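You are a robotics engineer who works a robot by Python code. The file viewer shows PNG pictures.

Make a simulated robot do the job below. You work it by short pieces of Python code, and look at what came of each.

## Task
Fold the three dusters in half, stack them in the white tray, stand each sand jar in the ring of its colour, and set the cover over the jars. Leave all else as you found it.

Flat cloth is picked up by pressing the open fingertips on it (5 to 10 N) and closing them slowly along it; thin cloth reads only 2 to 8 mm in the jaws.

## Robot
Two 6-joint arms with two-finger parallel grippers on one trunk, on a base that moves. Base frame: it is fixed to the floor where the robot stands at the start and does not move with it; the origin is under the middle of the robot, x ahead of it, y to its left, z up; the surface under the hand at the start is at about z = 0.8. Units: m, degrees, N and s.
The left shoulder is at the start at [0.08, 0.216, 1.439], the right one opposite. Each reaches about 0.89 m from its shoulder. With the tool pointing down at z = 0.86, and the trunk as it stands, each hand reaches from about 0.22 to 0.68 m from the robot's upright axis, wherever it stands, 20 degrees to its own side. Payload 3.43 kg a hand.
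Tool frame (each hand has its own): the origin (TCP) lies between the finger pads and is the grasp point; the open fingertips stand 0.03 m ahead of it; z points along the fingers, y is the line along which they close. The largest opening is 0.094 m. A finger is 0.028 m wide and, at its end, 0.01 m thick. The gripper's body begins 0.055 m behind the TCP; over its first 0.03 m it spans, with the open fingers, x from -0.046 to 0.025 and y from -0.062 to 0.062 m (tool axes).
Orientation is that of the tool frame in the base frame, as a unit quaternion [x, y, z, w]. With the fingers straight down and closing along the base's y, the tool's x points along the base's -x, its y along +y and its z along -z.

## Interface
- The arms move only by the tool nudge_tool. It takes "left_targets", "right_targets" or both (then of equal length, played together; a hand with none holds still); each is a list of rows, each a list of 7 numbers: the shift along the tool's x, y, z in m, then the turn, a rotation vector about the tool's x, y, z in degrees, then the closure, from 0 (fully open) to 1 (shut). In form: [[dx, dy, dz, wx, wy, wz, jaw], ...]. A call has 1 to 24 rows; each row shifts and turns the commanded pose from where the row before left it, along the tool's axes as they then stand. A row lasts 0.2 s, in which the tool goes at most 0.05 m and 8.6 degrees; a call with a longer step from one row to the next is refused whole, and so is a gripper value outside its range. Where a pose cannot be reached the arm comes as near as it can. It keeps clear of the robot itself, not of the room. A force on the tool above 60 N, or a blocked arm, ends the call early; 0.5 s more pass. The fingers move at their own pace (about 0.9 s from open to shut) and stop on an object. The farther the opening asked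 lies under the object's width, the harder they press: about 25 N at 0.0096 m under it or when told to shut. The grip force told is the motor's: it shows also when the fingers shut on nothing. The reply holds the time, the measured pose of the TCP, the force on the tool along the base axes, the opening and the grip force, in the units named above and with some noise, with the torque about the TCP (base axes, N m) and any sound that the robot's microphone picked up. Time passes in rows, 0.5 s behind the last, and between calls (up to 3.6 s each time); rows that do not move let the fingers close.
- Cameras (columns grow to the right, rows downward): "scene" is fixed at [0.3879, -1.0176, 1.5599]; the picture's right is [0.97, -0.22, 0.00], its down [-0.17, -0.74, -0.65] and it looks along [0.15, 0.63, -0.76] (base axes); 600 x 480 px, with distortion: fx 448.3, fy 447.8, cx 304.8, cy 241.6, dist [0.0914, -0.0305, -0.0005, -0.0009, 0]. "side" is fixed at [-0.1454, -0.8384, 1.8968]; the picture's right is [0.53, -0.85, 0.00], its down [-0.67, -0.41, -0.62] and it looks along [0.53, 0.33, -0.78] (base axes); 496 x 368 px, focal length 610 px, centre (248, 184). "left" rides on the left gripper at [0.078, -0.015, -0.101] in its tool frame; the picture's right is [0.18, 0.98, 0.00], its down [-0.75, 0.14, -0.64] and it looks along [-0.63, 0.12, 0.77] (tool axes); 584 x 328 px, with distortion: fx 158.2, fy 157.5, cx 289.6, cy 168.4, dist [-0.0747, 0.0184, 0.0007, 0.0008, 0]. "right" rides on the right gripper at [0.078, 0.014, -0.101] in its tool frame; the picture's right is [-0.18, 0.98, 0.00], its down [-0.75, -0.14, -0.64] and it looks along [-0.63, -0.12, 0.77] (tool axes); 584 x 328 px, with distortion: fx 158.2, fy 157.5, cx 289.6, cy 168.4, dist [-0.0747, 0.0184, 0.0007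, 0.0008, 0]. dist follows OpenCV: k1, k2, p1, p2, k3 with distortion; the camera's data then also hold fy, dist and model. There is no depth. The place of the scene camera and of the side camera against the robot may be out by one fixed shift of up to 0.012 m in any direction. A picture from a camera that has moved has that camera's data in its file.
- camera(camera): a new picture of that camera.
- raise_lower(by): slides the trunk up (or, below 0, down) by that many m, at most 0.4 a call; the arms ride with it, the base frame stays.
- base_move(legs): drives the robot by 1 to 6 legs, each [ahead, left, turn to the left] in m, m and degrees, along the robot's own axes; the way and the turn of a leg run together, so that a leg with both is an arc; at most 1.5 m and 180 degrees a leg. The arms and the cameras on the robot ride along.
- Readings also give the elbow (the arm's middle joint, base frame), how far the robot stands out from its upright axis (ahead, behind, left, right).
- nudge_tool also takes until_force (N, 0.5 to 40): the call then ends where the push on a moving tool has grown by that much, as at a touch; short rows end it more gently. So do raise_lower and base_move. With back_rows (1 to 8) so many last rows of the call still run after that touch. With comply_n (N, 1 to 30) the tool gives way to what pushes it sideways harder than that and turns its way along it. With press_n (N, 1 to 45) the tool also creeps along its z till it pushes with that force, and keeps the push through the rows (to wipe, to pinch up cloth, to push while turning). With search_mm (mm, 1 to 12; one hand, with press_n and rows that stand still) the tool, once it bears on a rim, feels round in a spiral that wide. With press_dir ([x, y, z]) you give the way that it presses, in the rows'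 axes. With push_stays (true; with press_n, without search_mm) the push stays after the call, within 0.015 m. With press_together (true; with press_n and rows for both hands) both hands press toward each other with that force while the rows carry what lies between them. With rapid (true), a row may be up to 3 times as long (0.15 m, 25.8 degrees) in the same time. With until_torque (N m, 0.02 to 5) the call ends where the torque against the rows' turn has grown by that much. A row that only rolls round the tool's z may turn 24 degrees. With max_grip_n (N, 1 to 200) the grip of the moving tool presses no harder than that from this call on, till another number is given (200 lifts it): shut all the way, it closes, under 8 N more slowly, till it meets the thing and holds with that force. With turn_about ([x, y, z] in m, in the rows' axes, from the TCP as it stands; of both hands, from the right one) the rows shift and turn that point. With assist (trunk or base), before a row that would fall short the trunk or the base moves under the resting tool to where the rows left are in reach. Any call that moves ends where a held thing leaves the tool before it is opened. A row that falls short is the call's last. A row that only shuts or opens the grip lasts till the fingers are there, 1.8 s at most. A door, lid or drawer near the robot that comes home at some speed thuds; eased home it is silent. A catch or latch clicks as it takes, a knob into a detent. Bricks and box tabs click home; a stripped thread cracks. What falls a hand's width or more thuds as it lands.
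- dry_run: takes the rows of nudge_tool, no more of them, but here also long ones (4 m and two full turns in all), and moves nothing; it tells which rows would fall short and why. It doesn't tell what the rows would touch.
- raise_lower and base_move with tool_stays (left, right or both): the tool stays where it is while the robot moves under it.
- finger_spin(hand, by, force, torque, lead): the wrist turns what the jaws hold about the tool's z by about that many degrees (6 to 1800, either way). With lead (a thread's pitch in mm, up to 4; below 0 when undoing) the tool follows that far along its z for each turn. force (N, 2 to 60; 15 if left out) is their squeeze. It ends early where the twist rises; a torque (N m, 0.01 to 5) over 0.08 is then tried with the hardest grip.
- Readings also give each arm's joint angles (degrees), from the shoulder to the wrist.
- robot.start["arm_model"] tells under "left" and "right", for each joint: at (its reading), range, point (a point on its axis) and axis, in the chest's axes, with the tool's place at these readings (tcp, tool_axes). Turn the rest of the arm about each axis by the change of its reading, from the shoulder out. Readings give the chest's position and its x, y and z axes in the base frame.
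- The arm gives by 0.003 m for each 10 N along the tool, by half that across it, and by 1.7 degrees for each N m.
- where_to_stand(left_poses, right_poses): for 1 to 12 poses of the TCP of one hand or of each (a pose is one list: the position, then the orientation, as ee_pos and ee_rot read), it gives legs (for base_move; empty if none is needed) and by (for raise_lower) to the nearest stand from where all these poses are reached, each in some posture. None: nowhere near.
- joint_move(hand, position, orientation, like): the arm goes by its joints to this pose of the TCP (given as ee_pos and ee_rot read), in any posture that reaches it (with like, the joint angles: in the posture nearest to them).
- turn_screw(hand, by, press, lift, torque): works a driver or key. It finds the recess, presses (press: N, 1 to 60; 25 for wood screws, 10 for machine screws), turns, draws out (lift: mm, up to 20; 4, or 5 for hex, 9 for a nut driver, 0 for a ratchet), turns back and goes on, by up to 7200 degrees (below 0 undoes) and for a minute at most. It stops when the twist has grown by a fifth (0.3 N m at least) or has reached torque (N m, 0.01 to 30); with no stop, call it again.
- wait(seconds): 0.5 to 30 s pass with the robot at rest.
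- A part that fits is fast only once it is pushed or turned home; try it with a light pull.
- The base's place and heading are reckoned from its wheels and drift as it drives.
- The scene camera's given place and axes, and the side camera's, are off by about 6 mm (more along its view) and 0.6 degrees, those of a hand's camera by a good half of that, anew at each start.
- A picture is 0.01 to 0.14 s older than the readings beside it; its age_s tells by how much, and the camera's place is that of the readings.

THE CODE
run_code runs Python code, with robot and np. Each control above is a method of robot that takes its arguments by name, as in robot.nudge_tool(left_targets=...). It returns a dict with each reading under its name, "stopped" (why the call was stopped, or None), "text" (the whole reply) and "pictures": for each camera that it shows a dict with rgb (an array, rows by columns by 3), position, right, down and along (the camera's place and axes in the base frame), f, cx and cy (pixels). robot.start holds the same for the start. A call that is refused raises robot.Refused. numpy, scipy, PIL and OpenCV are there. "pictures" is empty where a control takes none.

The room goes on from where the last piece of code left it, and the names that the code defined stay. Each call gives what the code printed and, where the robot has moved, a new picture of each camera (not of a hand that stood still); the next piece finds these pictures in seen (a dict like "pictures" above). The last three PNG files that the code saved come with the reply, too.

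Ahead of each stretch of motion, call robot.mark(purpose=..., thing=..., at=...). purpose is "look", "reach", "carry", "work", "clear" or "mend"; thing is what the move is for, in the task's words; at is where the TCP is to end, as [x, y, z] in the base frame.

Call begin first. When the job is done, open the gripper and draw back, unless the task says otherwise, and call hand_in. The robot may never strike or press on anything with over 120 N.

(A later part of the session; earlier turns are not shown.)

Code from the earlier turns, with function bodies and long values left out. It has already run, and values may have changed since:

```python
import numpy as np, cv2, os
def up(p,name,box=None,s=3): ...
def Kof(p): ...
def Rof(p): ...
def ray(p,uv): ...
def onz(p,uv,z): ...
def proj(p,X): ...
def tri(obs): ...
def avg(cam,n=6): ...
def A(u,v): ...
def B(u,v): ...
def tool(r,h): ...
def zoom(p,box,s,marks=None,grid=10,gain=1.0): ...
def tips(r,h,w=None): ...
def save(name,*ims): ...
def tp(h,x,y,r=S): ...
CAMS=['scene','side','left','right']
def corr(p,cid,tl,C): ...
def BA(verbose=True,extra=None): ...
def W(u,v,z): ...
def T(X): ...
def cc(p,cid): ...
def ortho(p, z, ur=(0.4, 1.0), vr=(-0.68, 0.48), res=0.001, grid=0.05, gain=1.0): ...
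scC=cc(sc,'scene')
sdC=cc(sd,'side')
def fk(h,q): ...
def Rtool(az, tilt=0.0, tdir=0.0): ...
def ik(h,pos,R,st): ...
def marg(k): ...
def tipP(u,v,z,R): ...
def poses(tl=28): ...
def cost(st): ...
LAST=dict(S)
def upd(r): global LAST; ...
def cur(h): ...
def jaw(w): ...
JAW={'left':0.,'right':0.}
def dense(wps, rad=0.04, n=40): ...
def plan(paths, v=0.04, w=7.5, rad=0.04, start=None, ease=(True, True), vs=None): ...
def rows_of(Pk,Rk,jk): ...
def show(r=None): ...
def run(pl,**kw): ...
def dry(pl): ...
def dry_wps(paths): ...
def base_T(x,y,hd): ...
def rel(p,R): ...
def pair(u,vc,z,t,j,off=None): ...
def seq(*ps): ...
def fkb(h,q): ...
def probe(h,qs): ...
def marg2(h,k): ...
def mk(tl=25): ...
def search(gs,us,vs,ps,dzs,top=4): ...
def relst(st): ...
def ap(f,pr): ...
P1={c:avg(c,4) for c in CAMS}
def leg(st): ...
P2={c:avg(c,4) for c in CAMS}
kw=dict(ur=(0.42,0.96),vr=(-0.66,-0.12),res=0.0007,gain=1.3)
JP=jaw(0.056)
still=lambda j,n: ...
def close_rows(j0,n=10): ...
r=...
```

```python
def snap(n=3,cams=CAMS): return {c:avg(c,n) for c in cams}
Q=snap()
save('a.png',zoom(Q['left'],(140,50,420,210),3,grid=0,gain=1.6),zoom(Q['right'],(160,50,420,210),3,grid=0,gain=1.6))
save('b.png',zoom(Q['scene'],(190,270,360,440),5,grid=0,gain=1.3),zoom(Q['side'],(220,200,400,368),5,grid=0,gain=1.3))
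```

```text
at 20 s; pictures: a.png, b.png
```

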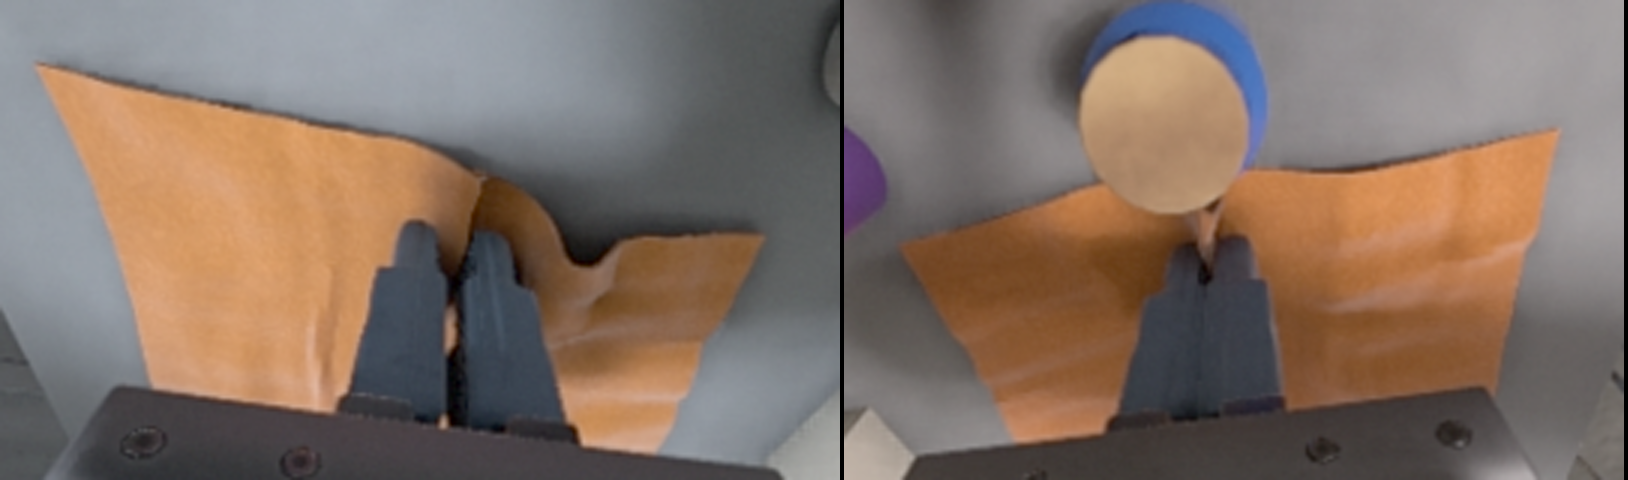

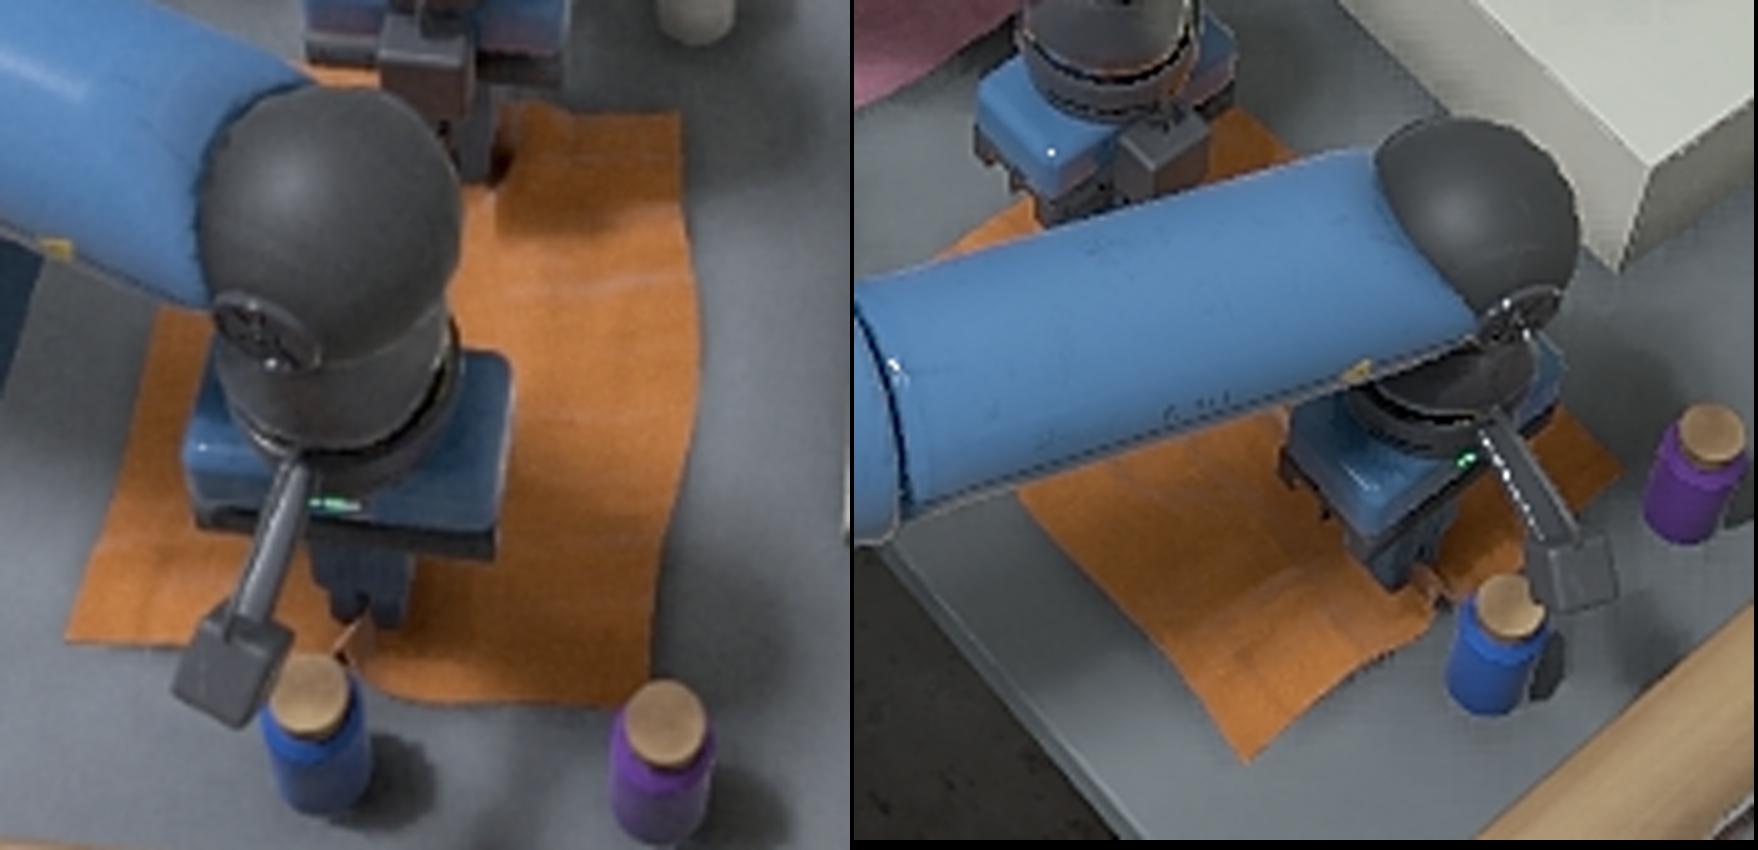

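```python
robot.mark(purpose='work',thing='fold orange duster',at=list(map(float,W(.62,-.405,1.012))))
pl=plan(seq(pair(.606,-.417,.808,0,1),pair(.606,-.412,.90,8,1),pair(.63,-.405,.985,25,1)),vs=[.004,.02,.025],rad=0.02)
print(len(pl['left'][0]),dry(pl))
r=run(pl); show()
Q=snap()
save('a.png',zoom(Q['left'],(140,50,440,230),3,grid=0,gain=1.6),zoom(Q['right'],(140,50,440,230),3,grid=0,gain=1.6))
save('b.png',zoom(Q['scene'],(190,200,380,440),4,grid=0,gain=1.3),zoom(Q['side'],(220,160,420,368),4,grid=0,gain=1.3))
```

```text
13 every row is in reach
left tip [ 0.6312 -0.3154  0.9813] z [ 0.421  0.003 -0.907] F [1.7, 2.4, 0.8] w 0.0022 25.3 [-37.0, 14.7, 0.0, 99.6, -20.3, -98.6, -42.0]
right tip [ 0.6302 -0.4953  0.9808] z [ 0.416  0.001 -0.909] F [-0.3, -0.5, -1.9] w 0.0029 21.0 [0.0, 9.6, 0.0, 106.6, 7.0, -92.5, -105.2]
t 23.0 stopped None chest [0.081, -0.1864, 1.4389] base [0.0825, -0.1869, -36.9]
TEXT: ["left joints allow a turn about the tool's z of: [130.0, -210.0]", "right joints allow a turn about the tool's z of: [270.0, -60.0]"]
at 24 s; pictures: scene, right, left, side, a.png, b.png
```

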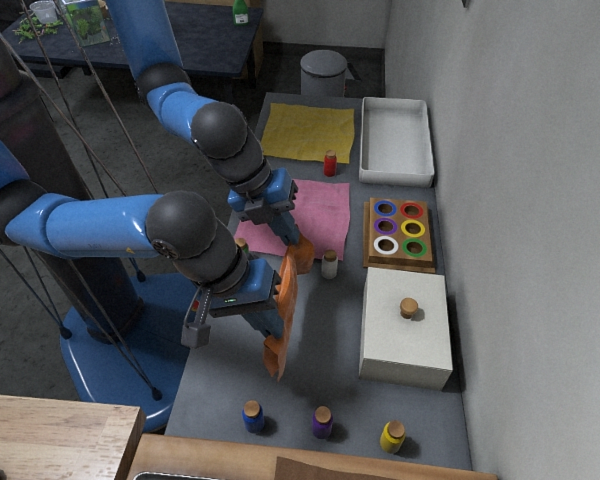

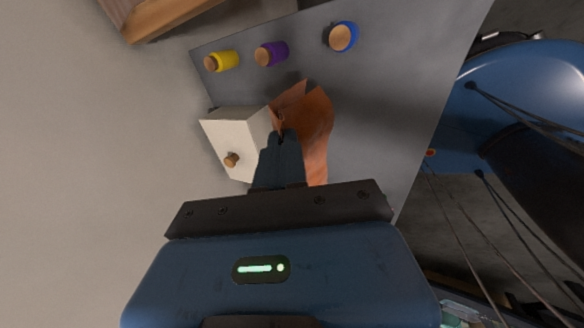

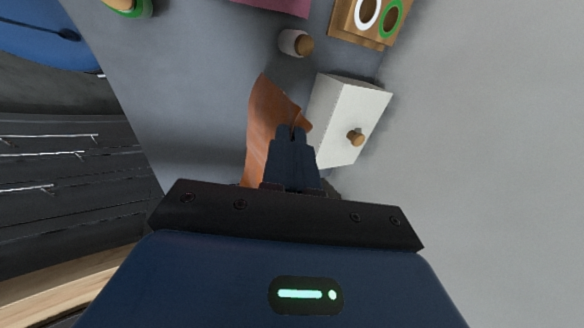

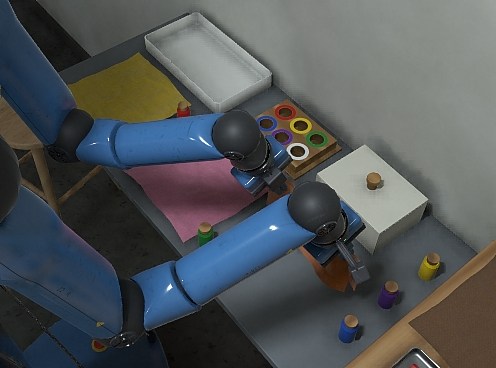

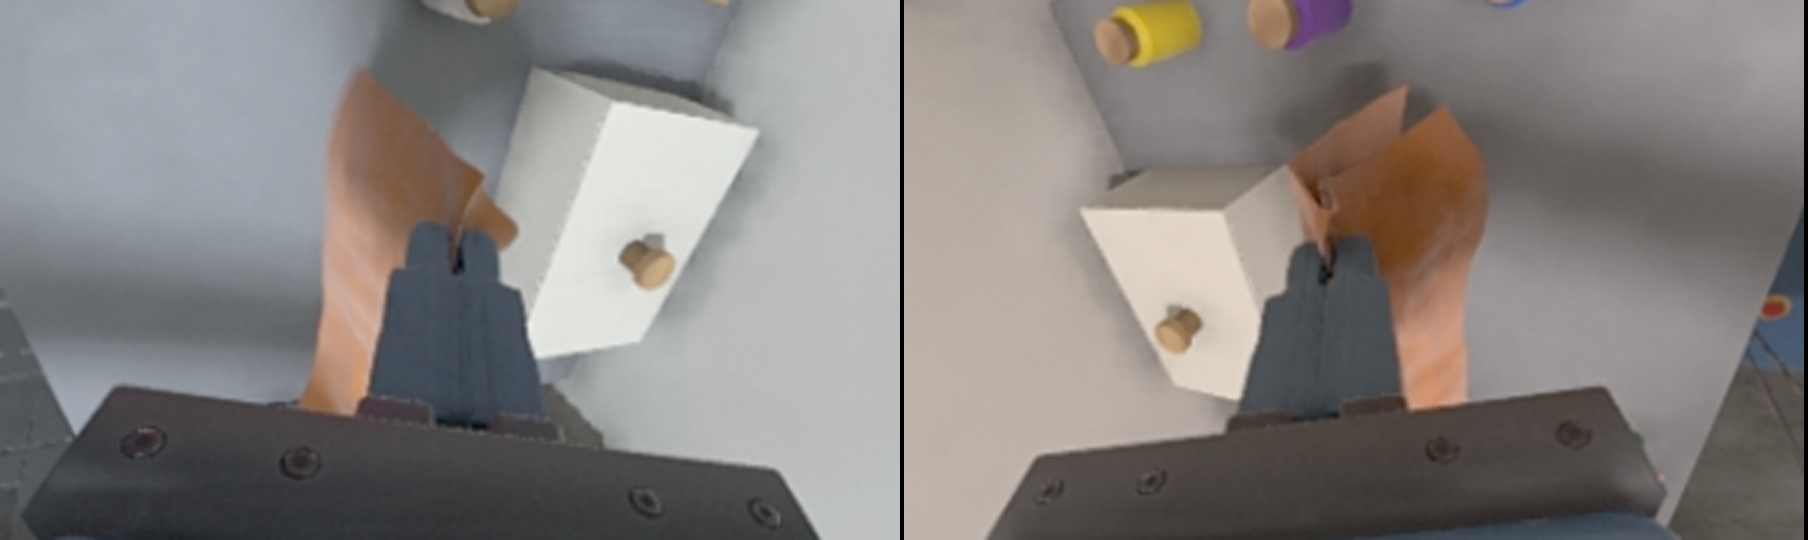

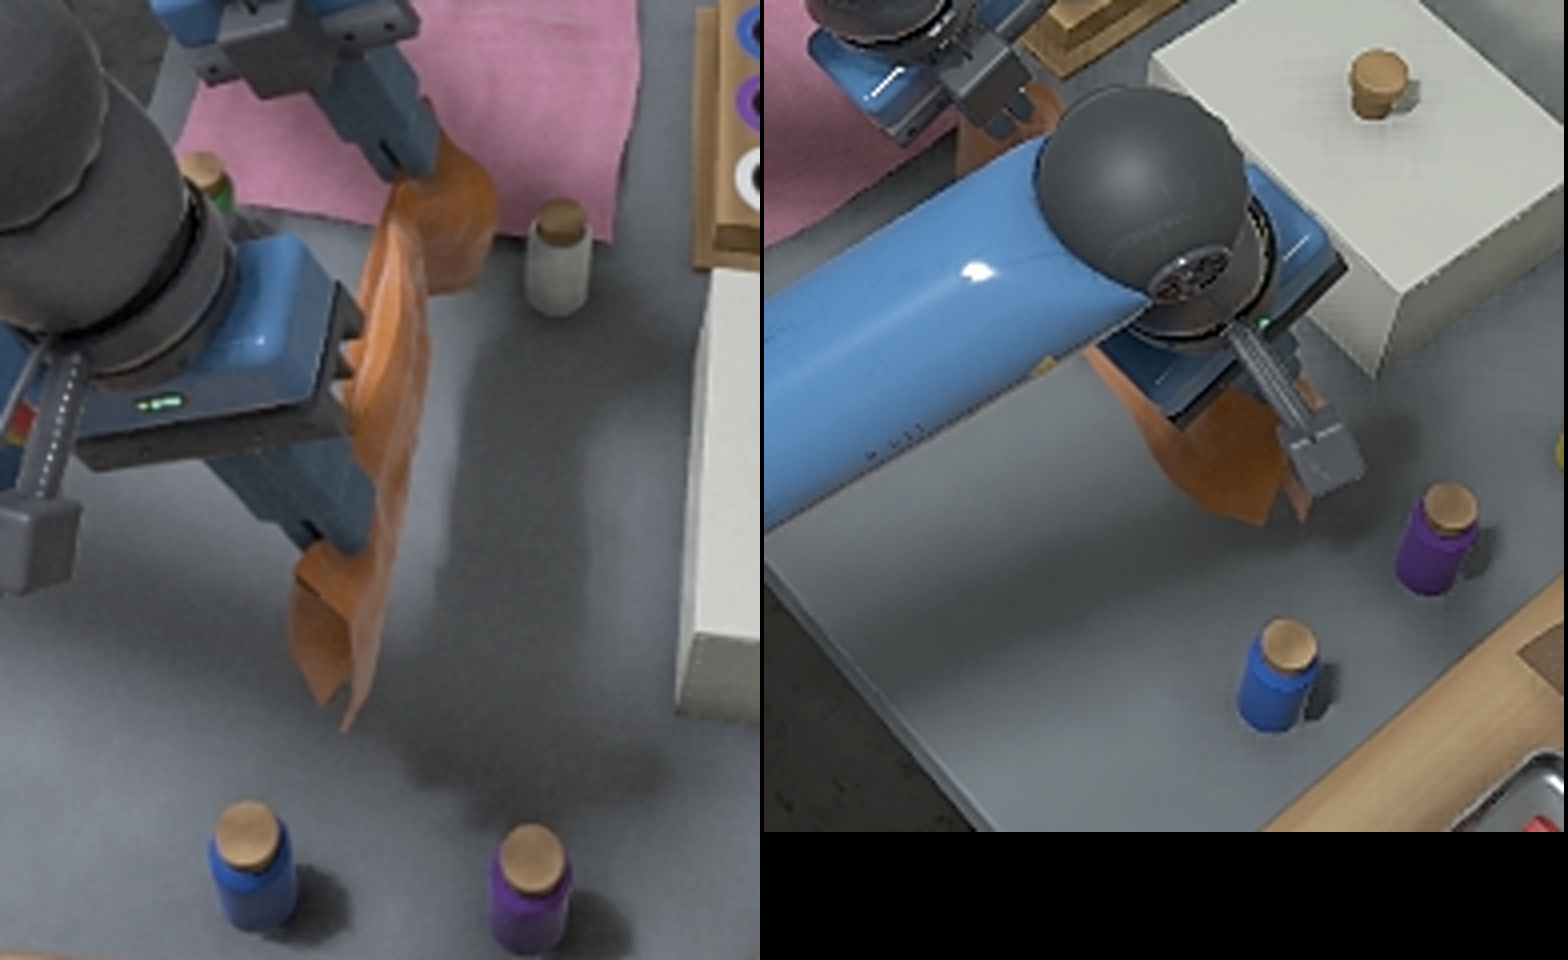

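```python
Qc={c:cc(Q[c],c) for c in Q}
for nm,o in {'near':((320.3,85.7),(271.1,376.1),(344.4,291.1)),'far':((307.7,78),(275.9,382.4),(355.1,290.1))}.items():
    x,e=tri([(Qc['right'],o[0]),(Qc['scene'],o[1]),(Qc['side'],o[2])]);print(nm,T(x),e)
r1c=cc(P1['right'],'right');l1c=cc(P1['left'],'left')
kw=dict(ur=(0.72,0.97),vr=(0.0,0.42),res=0.0006,gain=1.0,grid=0.02)
save('a.png',ortho(scC,0.847,**kw),ortho(sdC,0.847,**kw))
save('b.png',ortho(r1c,0.847,**kw),ortho(l1c,0.847,**kw))
save('c.png',ortho(r1c,0.803,**kw),ortho(l1c,0.803,**kw))
```

```text
near [ 0.6242 -0.5224  0.8801] [0.0035, 0.0005, 0.003]
far [ 0.6354 -0.5363  0.8919] [0.0038, 0.001, 0.0034]
at 24 s; pictures: a.png, b.png, c.png
```

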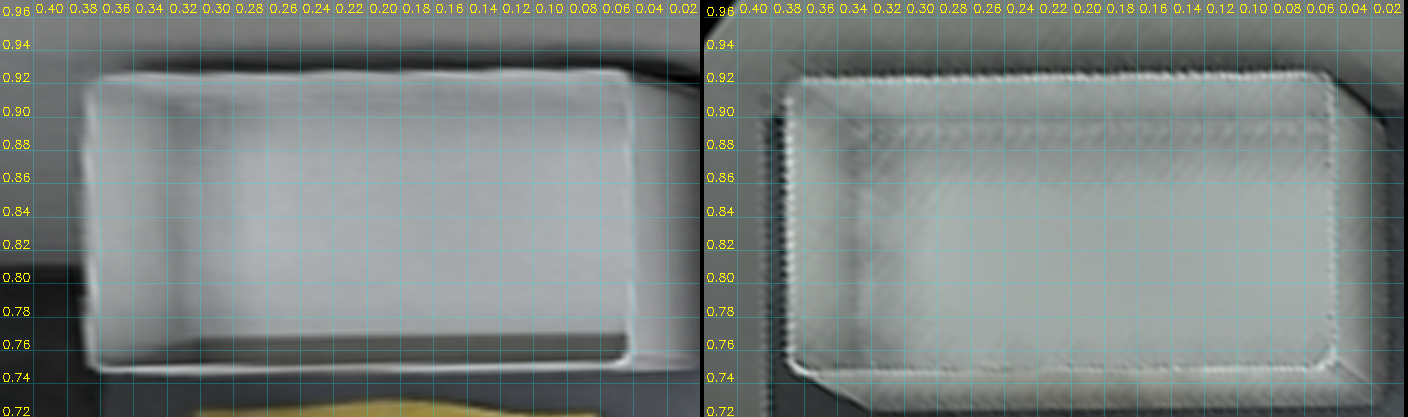

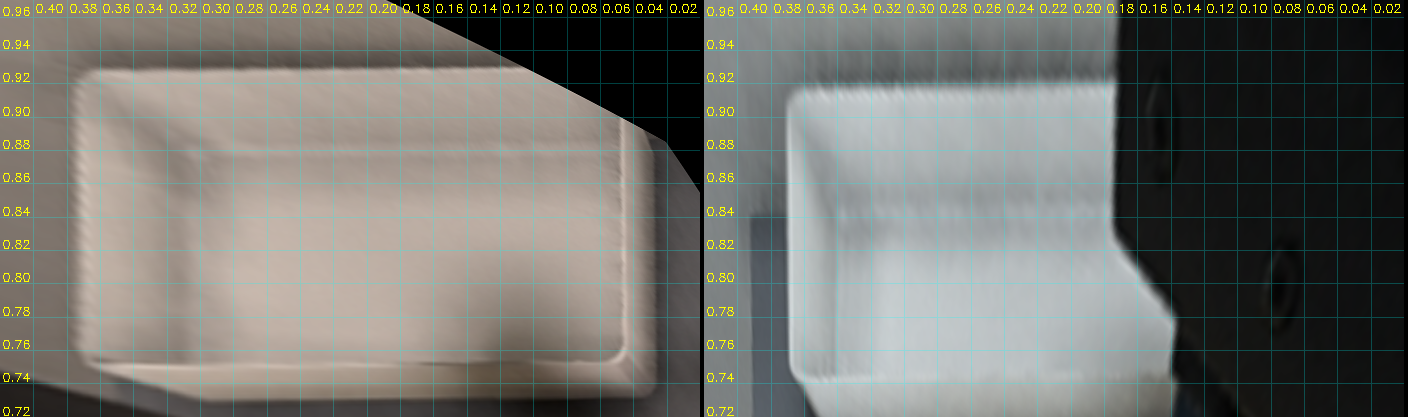

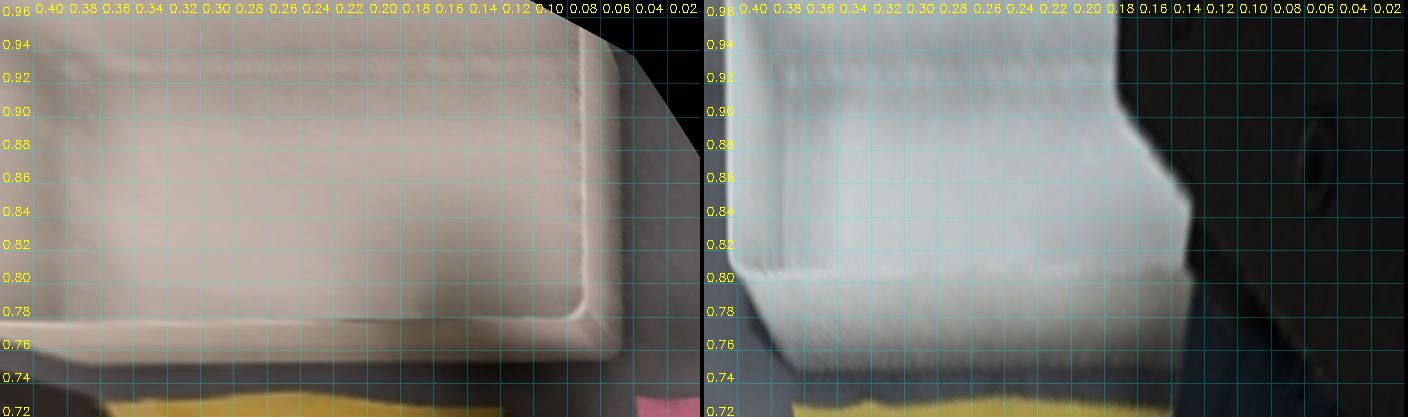

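```python
S1=(0.22,0.005,10,0)
robot.mark(purpose='carry',thing='orange duster to the white tray',at=list(map(float,W(.803,.205,.85))))
lg=leg(S1);print(lg)
r=upd(robot.base_move(legs=[lg])); show(); print(T(LAST['chest position']),LAST['chest axes'])
Q=snap();Qc={c:cc(Q[c],c) for c in Q}
kw=dict(ur=(0.45,0.97),vr=(-0.3,0.42),res=0.0009,gain=1.2,grid=0.05)
save('a.png',ortho(Qc['left'],0.803,**kw),ortho(Qc['right'],0.803,**kw))
```

```text
[0.07191766854199326, 0.15939195740853998, 27.11260188542952]
left tip [0.7344 0.0807 0.9808] z [ 0.374  0.193 -0.907] F [-0.8, 3.4, 0.7] w 0.0022 25.3 [-37.1, 14.7, 0.0, 99.6, -20.3, -98.6, -42.0]
right tip [ 0.8154 -0.0791  0.9807] z [ 0.374  0.193 -0.907] F [-1.1, 0.3, -0.8] w 0.0029 20.8 [0.1, 9.4, 0.0, 106.7, 7.3, -92.2, -105.6]
t 26.1 stopped None chest [0.2097, -0.0677, 1.4389] base [0.2102, -0.0669, -9.9]
[0.2202 0.007  1.4389] [[0.9854, -0.17, -0.0007], [0.17, 0.9854, -0.0012], [0.0009, 0.0011, 1.0]]
at 27 s; pictures: scene, right, left, side, a.png
```

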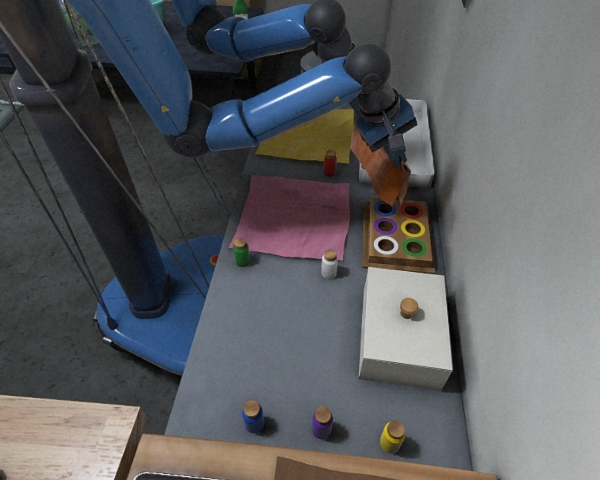

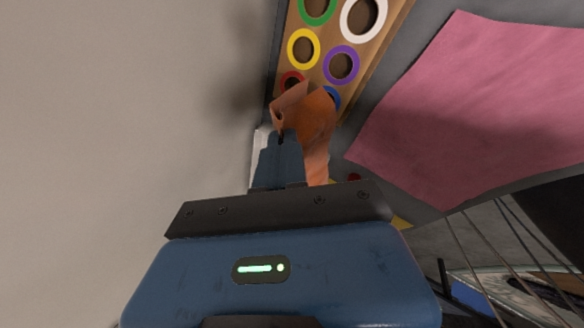

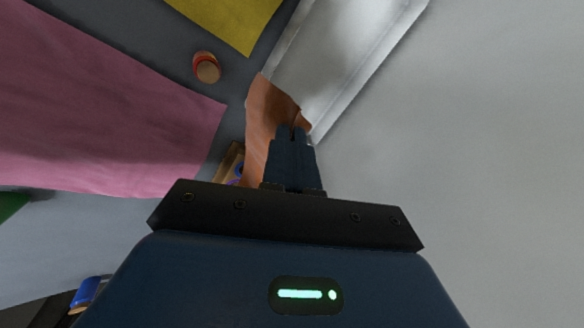

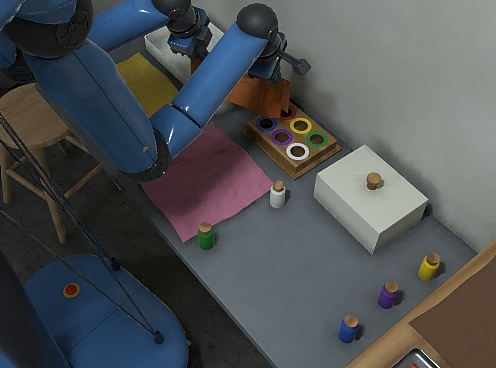

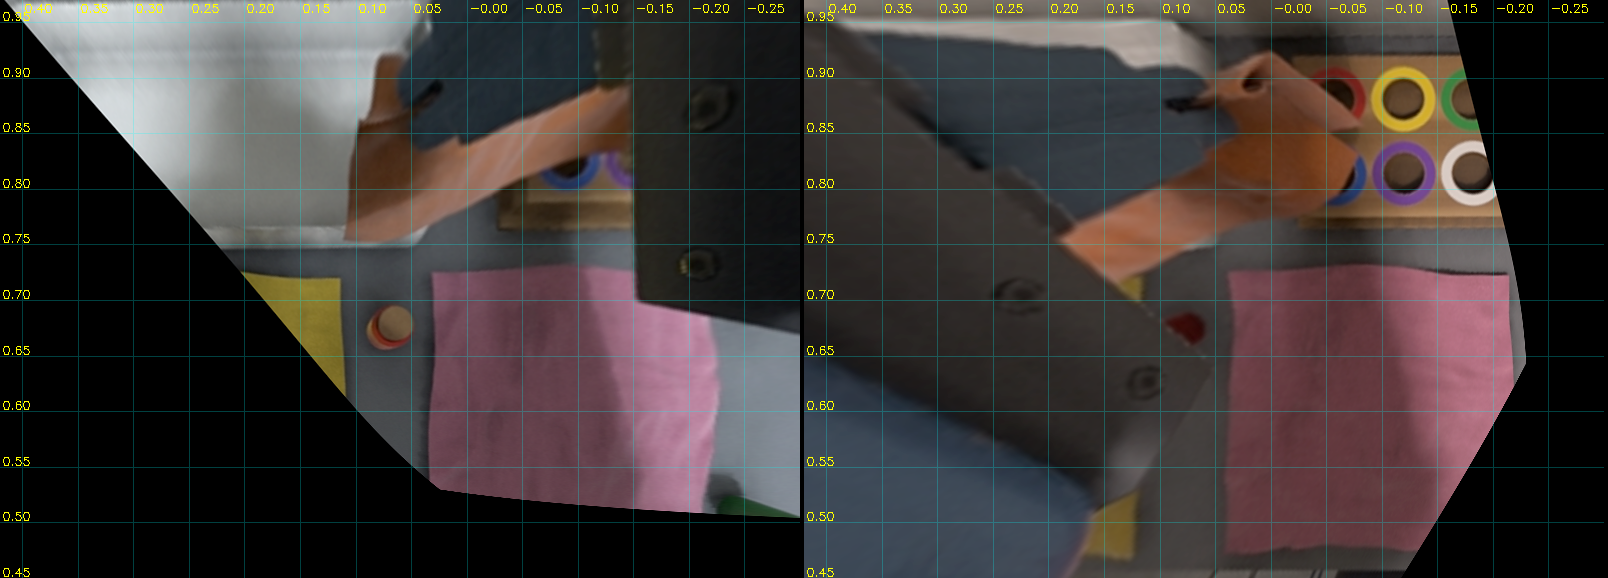

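```python
VT=0.203
pl=plan(seq(pair(.865,VT,.975,28,1),pair(.885,VT,.94,30,1),pair(.902,VT,.915,30,1)),vs=[.03,.015,.012],rad=0.03)
print(len(pl['left'][0]),dry(pl))
lay=seq(pair(.888,VT,.899,30,1),pair(.863,VT,.886,28,1),pair(.833,VT,.863,25,1),pair(.810,VT,.838,22,1),pair(.801,VT,.822,20,1))
t=dry_wps({h:[(pl[h][0][-1],pl[h][1][-1],1)]+lay[h] for h in lay});print(t)
if 'every row' in t:
    r=run(pl); show()
    Q=snap()
    save('a.png',zoom(Q['left'],(140,20,440,230),3,grid=0,gain=1.3),zoom(Q['right'],(140,20,440,230),3,grid=0,gain=1.3))
    save('b.png',zoom(Q['scene'],(320,40,460,200),5,grid=0,gain=1.2),zoom(Q['side'],(130,0,300,130),5,grid=0,gain=1.2))
```

```text
16 every row is in reach
every row is in reach
left tip [0.902  0.2913 0.9154] z [ 0.504 -0.002 -0.864] F [-0.8, 1.6, 0.6] w 0.0022 25.0 [-3.3, 28.8, 0.0, 64.2, 3.8, -63.0, -97.4]
right tip [0.9017 0.1114 0.9155] z [ 0.502  0.002 -0.865] F [0.5, 0.4, 0.3] w 0.0029 20.6 [-24.3, 32.1, 0.0, 58.6, -17.8, -66.2, -52.3]
t 30.4 stopped None chest [0.2085, -0.0693, 1.4389] base [0.2099, -0.0672, -9.9]
TEXT: ["left joints allow a turn about the tool's z of: [70.0, -270.0]", "right joints allow a turn about the tool's z of: [220.0, -120.0]"]
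at 31 s; pictures: scene, right, left, side, a.png, b.png
```

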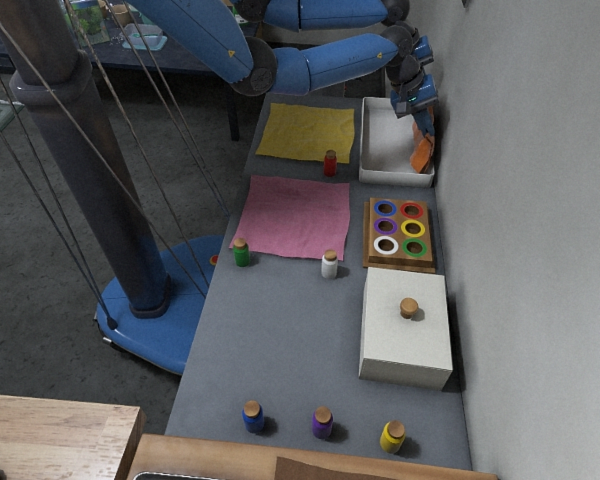

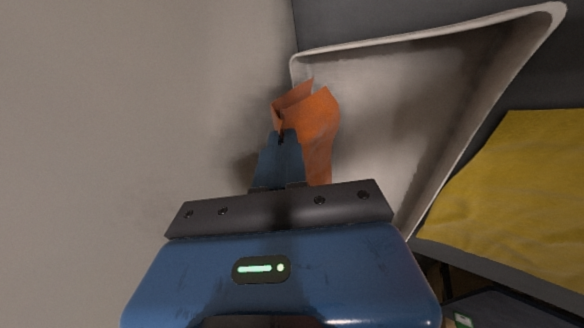

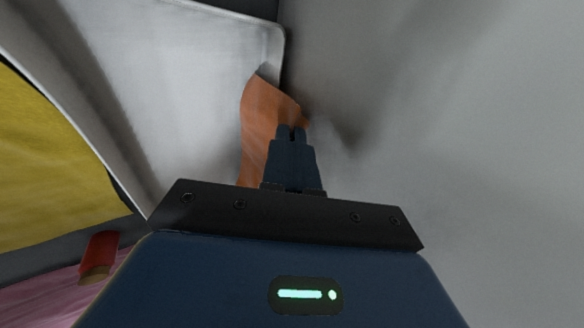

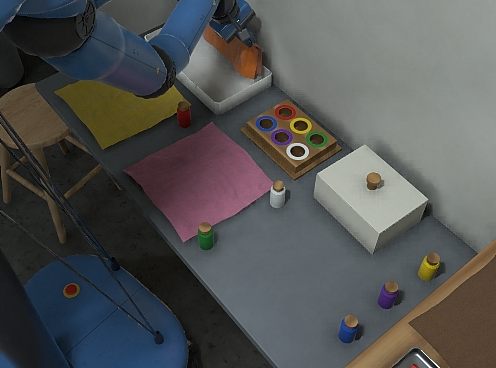

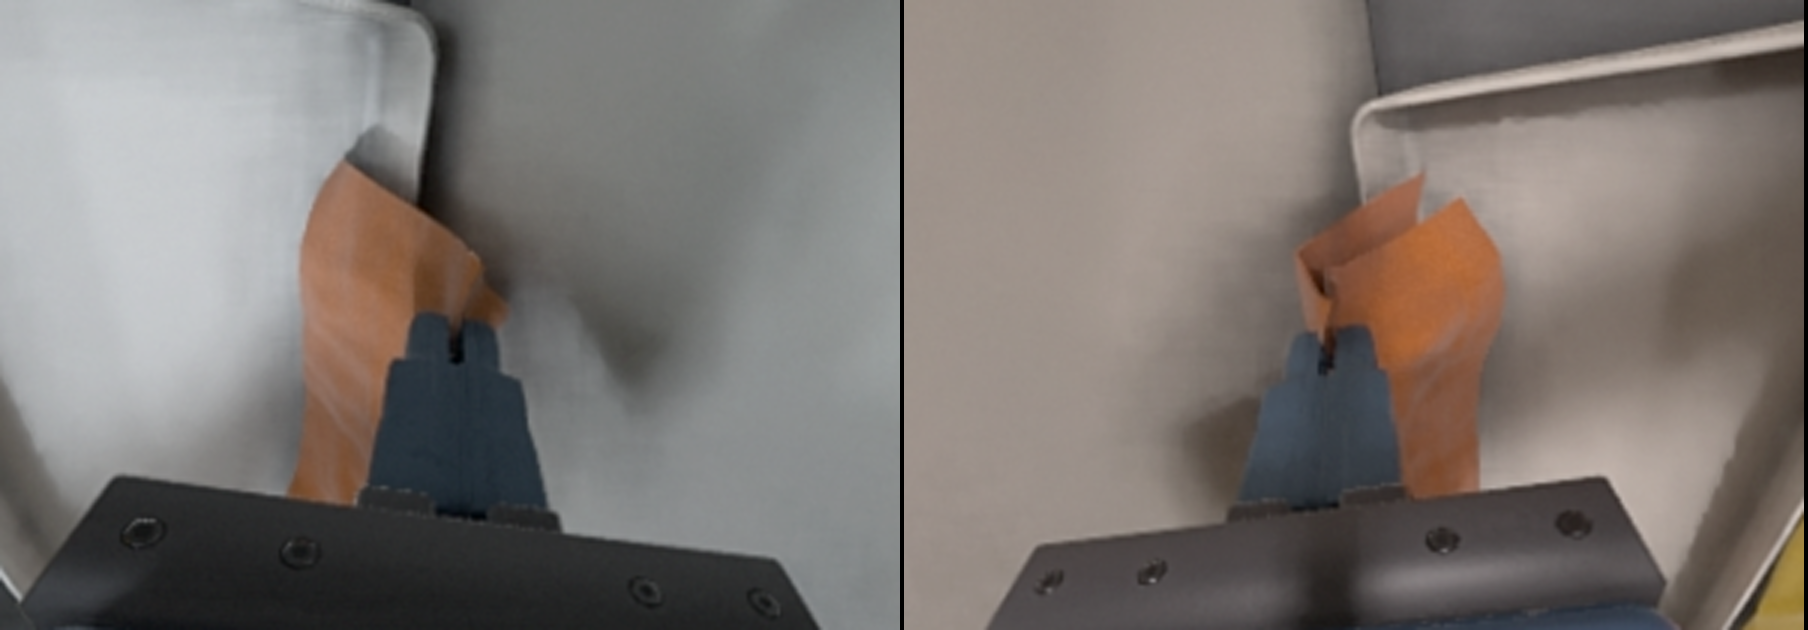

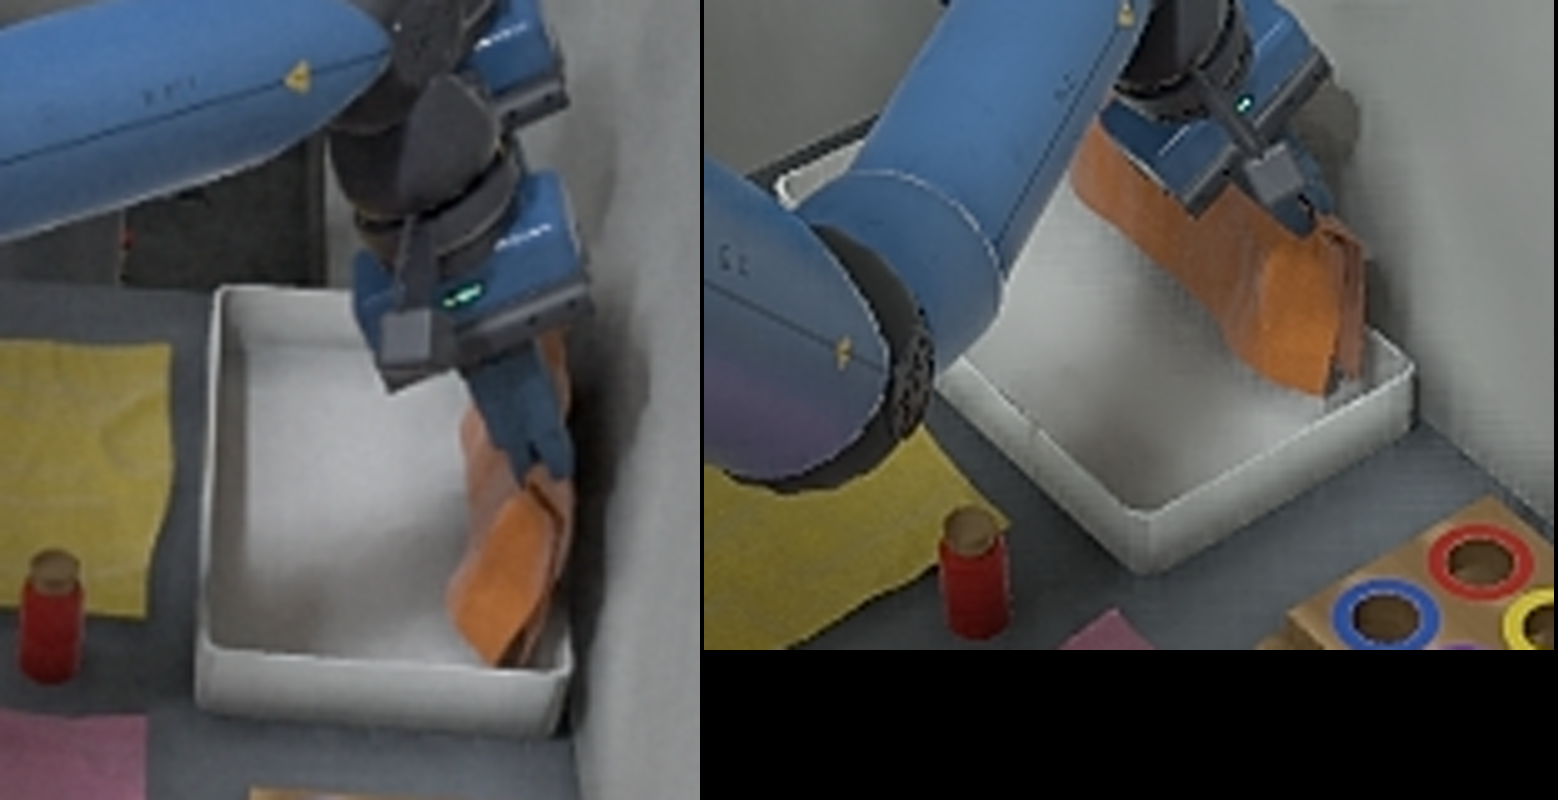

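```python
robot.mark(purpose='carry',thing='lay the folded orange duster in the white tray',at=list(map(float,W(.79,VT,.85))))
lay=seq(pair(.888,VT,.900,30,1),pair(.860,VT,.889,28,1),pair(.832,VT,.864,25,1),pair(.809,VT,.838,22,1),pair(.800,VT,.822,20,1))
pl=plan(lay,v=0.012,rad=0.015); print(len(pl['left'][0]))
r=run(pl); show()
def look_tray():
    global Q,Qc
    Q=snap();Qc={c:cc(Q[c],c) for c in Q}
    save('a.png',zoom(Q['left'],(140,20,440,230),3,grid=0,gain=1.3),zoom(Q['right'],(140,20,440,230),3,grid=0,gain=1.3))
    save('b.png',zoom(Q['scene'],(320,60,460,200),6,grid=0,gain=1.2),zoom(Q['side'],(130,0,290,130),6,grid=0,gain=1.2))
look_tray()
```

```text
14
left tip [0.7997 0.2936 0.8225] z [ 0.336  0.001 -0.942] F [-0.4, 1.4, 1.0] w 0.0022 25.2 [-2.2, 18.5, 0.0, 66.8, 2.7, -65.8, -98.6]
right tip [0.8002 0.1141 0.822 ] z [ 0.345  0.    -0.939] F [0.5, -0.2, 0.5] w 0.0029 20.4 [-28.9, 24.2, 0.0, 57.7, -13.7, -66.6, -47.4]
t 34.2 stopped None chest [0.2085, -0.0694, 1.4389] base [0.2099, -0.0672, -9.9]
TEXT: ["left joints allow a turn about the tool's z of: [70.0, -270.0]", "right joints allow a turn about the tool's z of: [220.0, -120.0]"]
at 34 s; pictures: scene, right, left, side, a.png, b.png
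```

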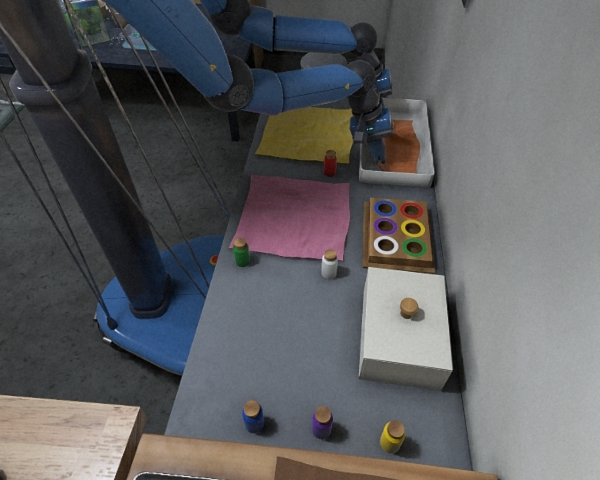

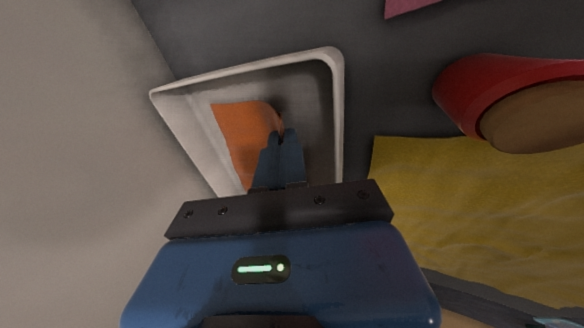

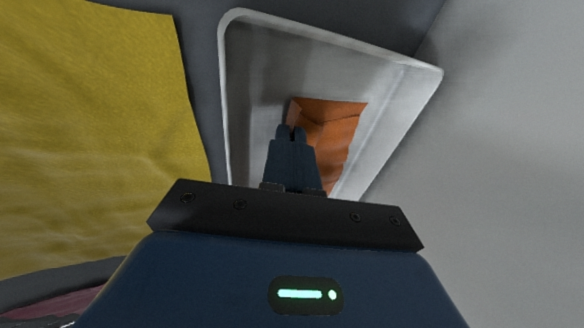

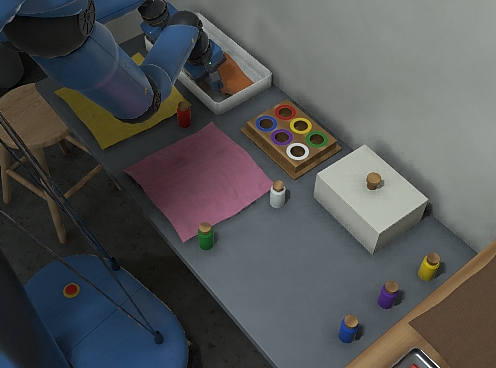

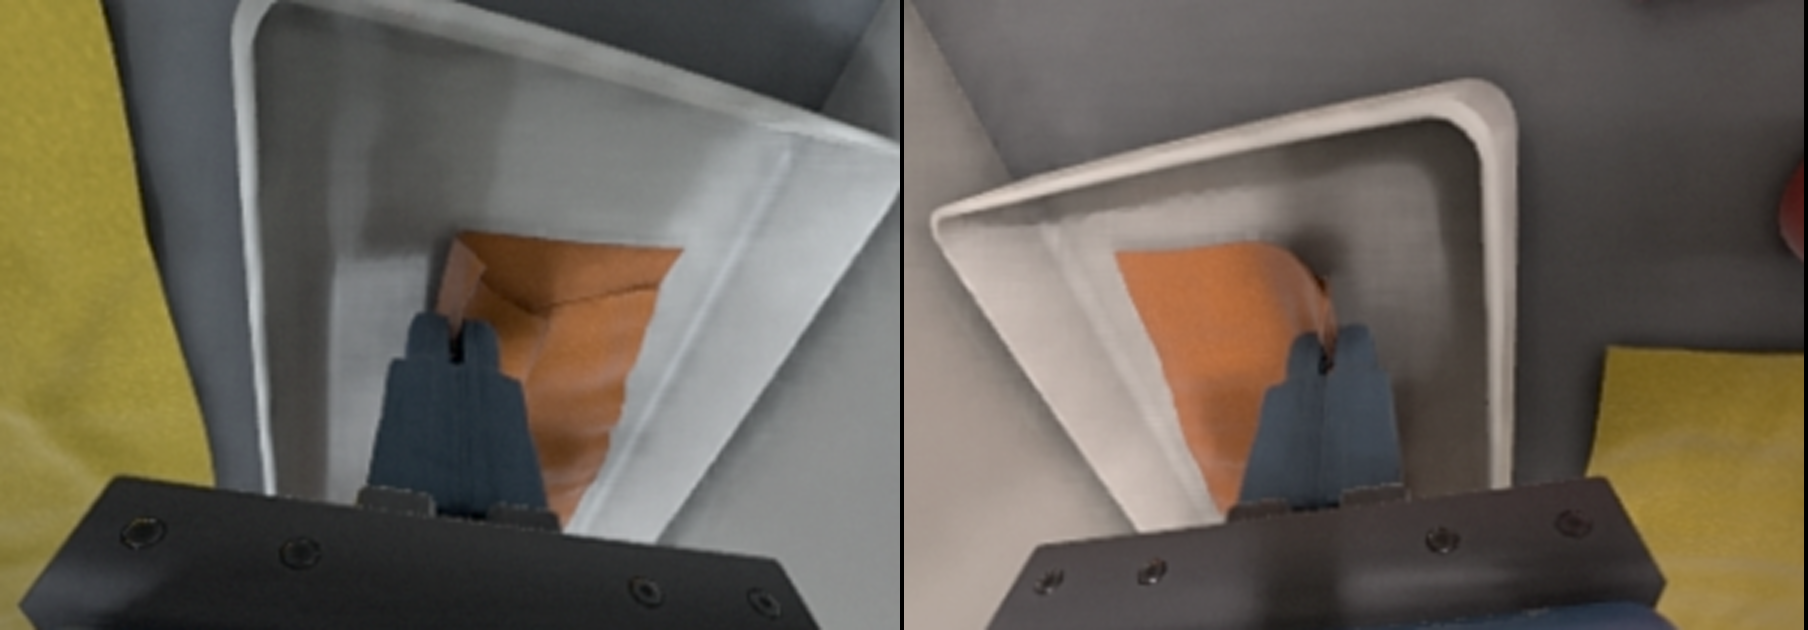

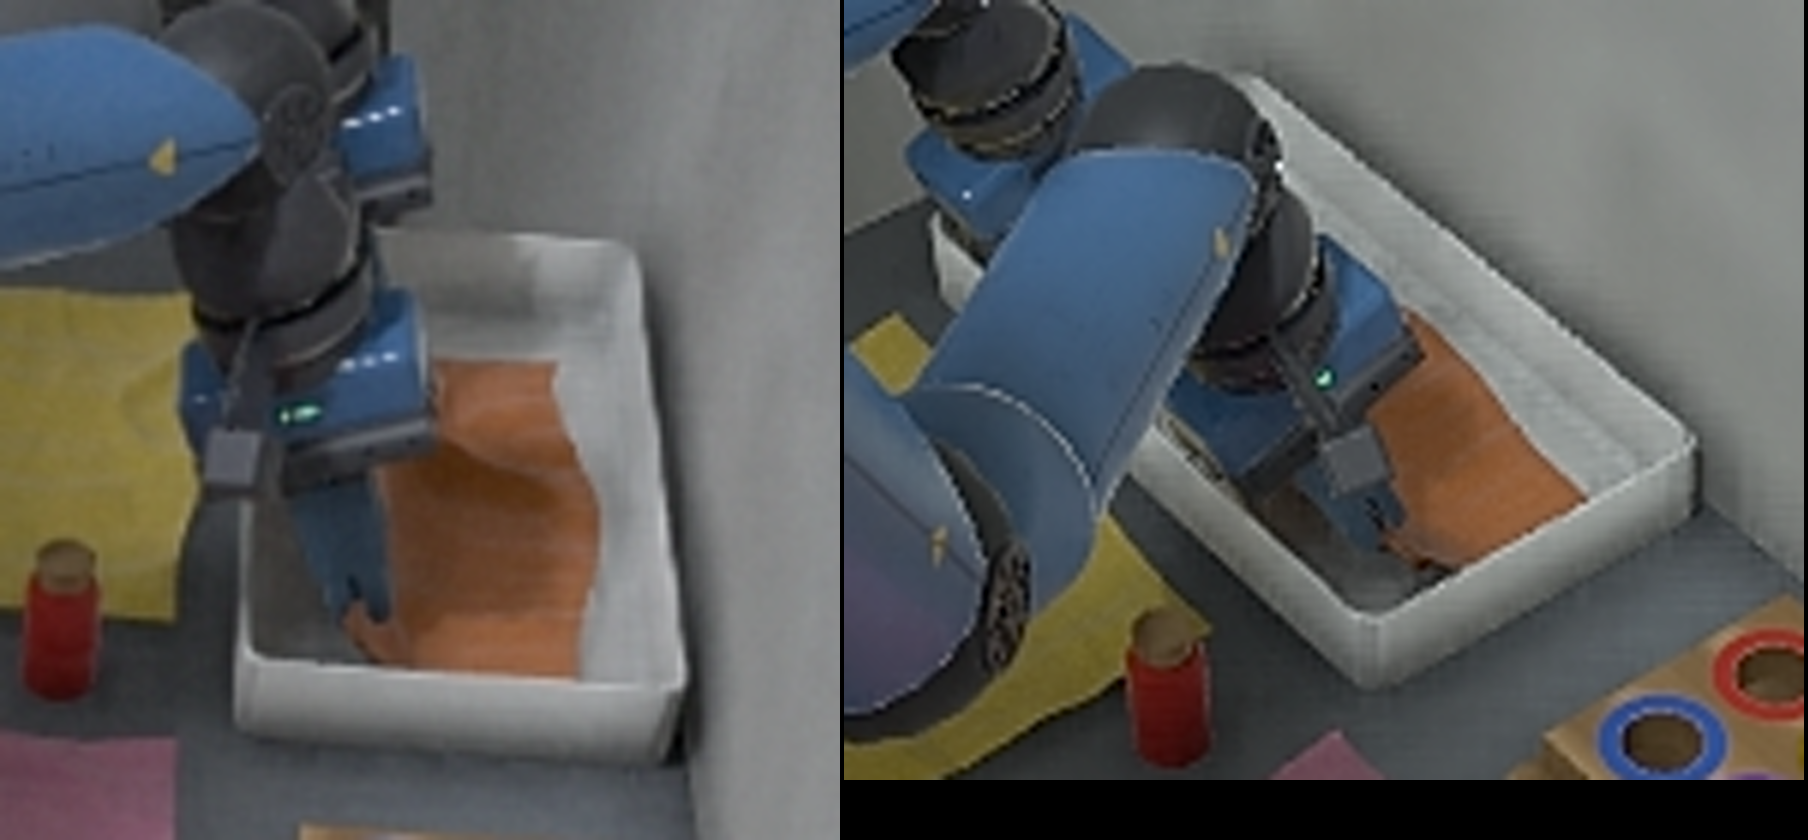

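```python
robot.mark(purpose='clear',thing='orange duster',at=list(map(float,W(.78,VT,.92))))
JR=jaw(0.024)
r=upd(robot.nudge_tool(left_targets=still(JR,1),right_targets=still(JR,1))); JAW.update(left=JR,right=JR); show()
robot.mark(purpose='reach',thing='yellow duster',at=list(map(float,W(.60,.243,.90))))
pl=plan(seq(pair(.797,VT,.85,20,JR),pair(.785,VT,.90,16,JR),pair(.64,.238,.90,3,JP),pair(.60,.243,.87,0,JP)),vs=[.014,.025,.04,.03],rad=0.03)
print(len(pl['left'][0]),dry(pl))
r=run(pl); show()
look_tray()
kw=dict(ur=(0.44,0.97),vr=(0.0,0.44),res=0.0008,gain=1.2,grid=0.05)
save('c.png',ortho(Qc['left'],0.803,**kw),ortho(Qc['right'],0.803,**kw),ortho(Qc['scene'],0.805,**kw))
```

```text
left tip [0.7999 0.2937 0.8221] z [ 0.336  0.001 -0.942] F [-1.2, 1.4, 1.4] w 0.0243 0.0 [-2.2, 18.5, 0.0, 66.7, 2.7, -65.7, -98.6]
right tip [0.8005 0.1142 0.8219] z [ 0.345  0.    -0.939] F [0.2, -0.1, 1.3] w 0.0238 0.1 [-28.9, 24.3, 0.0, 57.6, -13.7, -66.6, -47.4]
t 35.0 stopped None chest [0.2086, -0.0695, 1.4389] base [0.2099, -0.0672, -9.9]
TEXT: ["left joints allow a turn about the tool's z of: [70.0, -270.0]", "right joints allow a turn about the tool's z of: [220.0, -120.0]"]
12 every row is in reach
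left tip [0.5992 0.3325 0.8695] z [ 0.004  0.002 -1.   ] F [-1.1, 0.3, 1.4] w 0.0556 0.0 [6.8, -0.6, 0.0, 102.4, -0.1, -101.6, -106.5]
right tip [0.6002 0.1537 0.8712] z [-0.001 -0.002 -1.   ] F [0.3, -0.6, 0.9] w 0.0558 0.0 [-42.8, 13.0, 0.0, 85.8, 0.0, -99.0, -37.2]
t 37.8 stopped None chest [0.2089, -0.0694, 1.4389] base [0.21, -0.0672, -9.9]
TEXT: ["left joints allow a turn about the tool's z of: [60.0, -270.0]", "right joints allow a turn about the tool's z of: [210.0, -130.0]"]
at 38 s; pictures: scene, right, left, side, a.png, b.png, c.png
```

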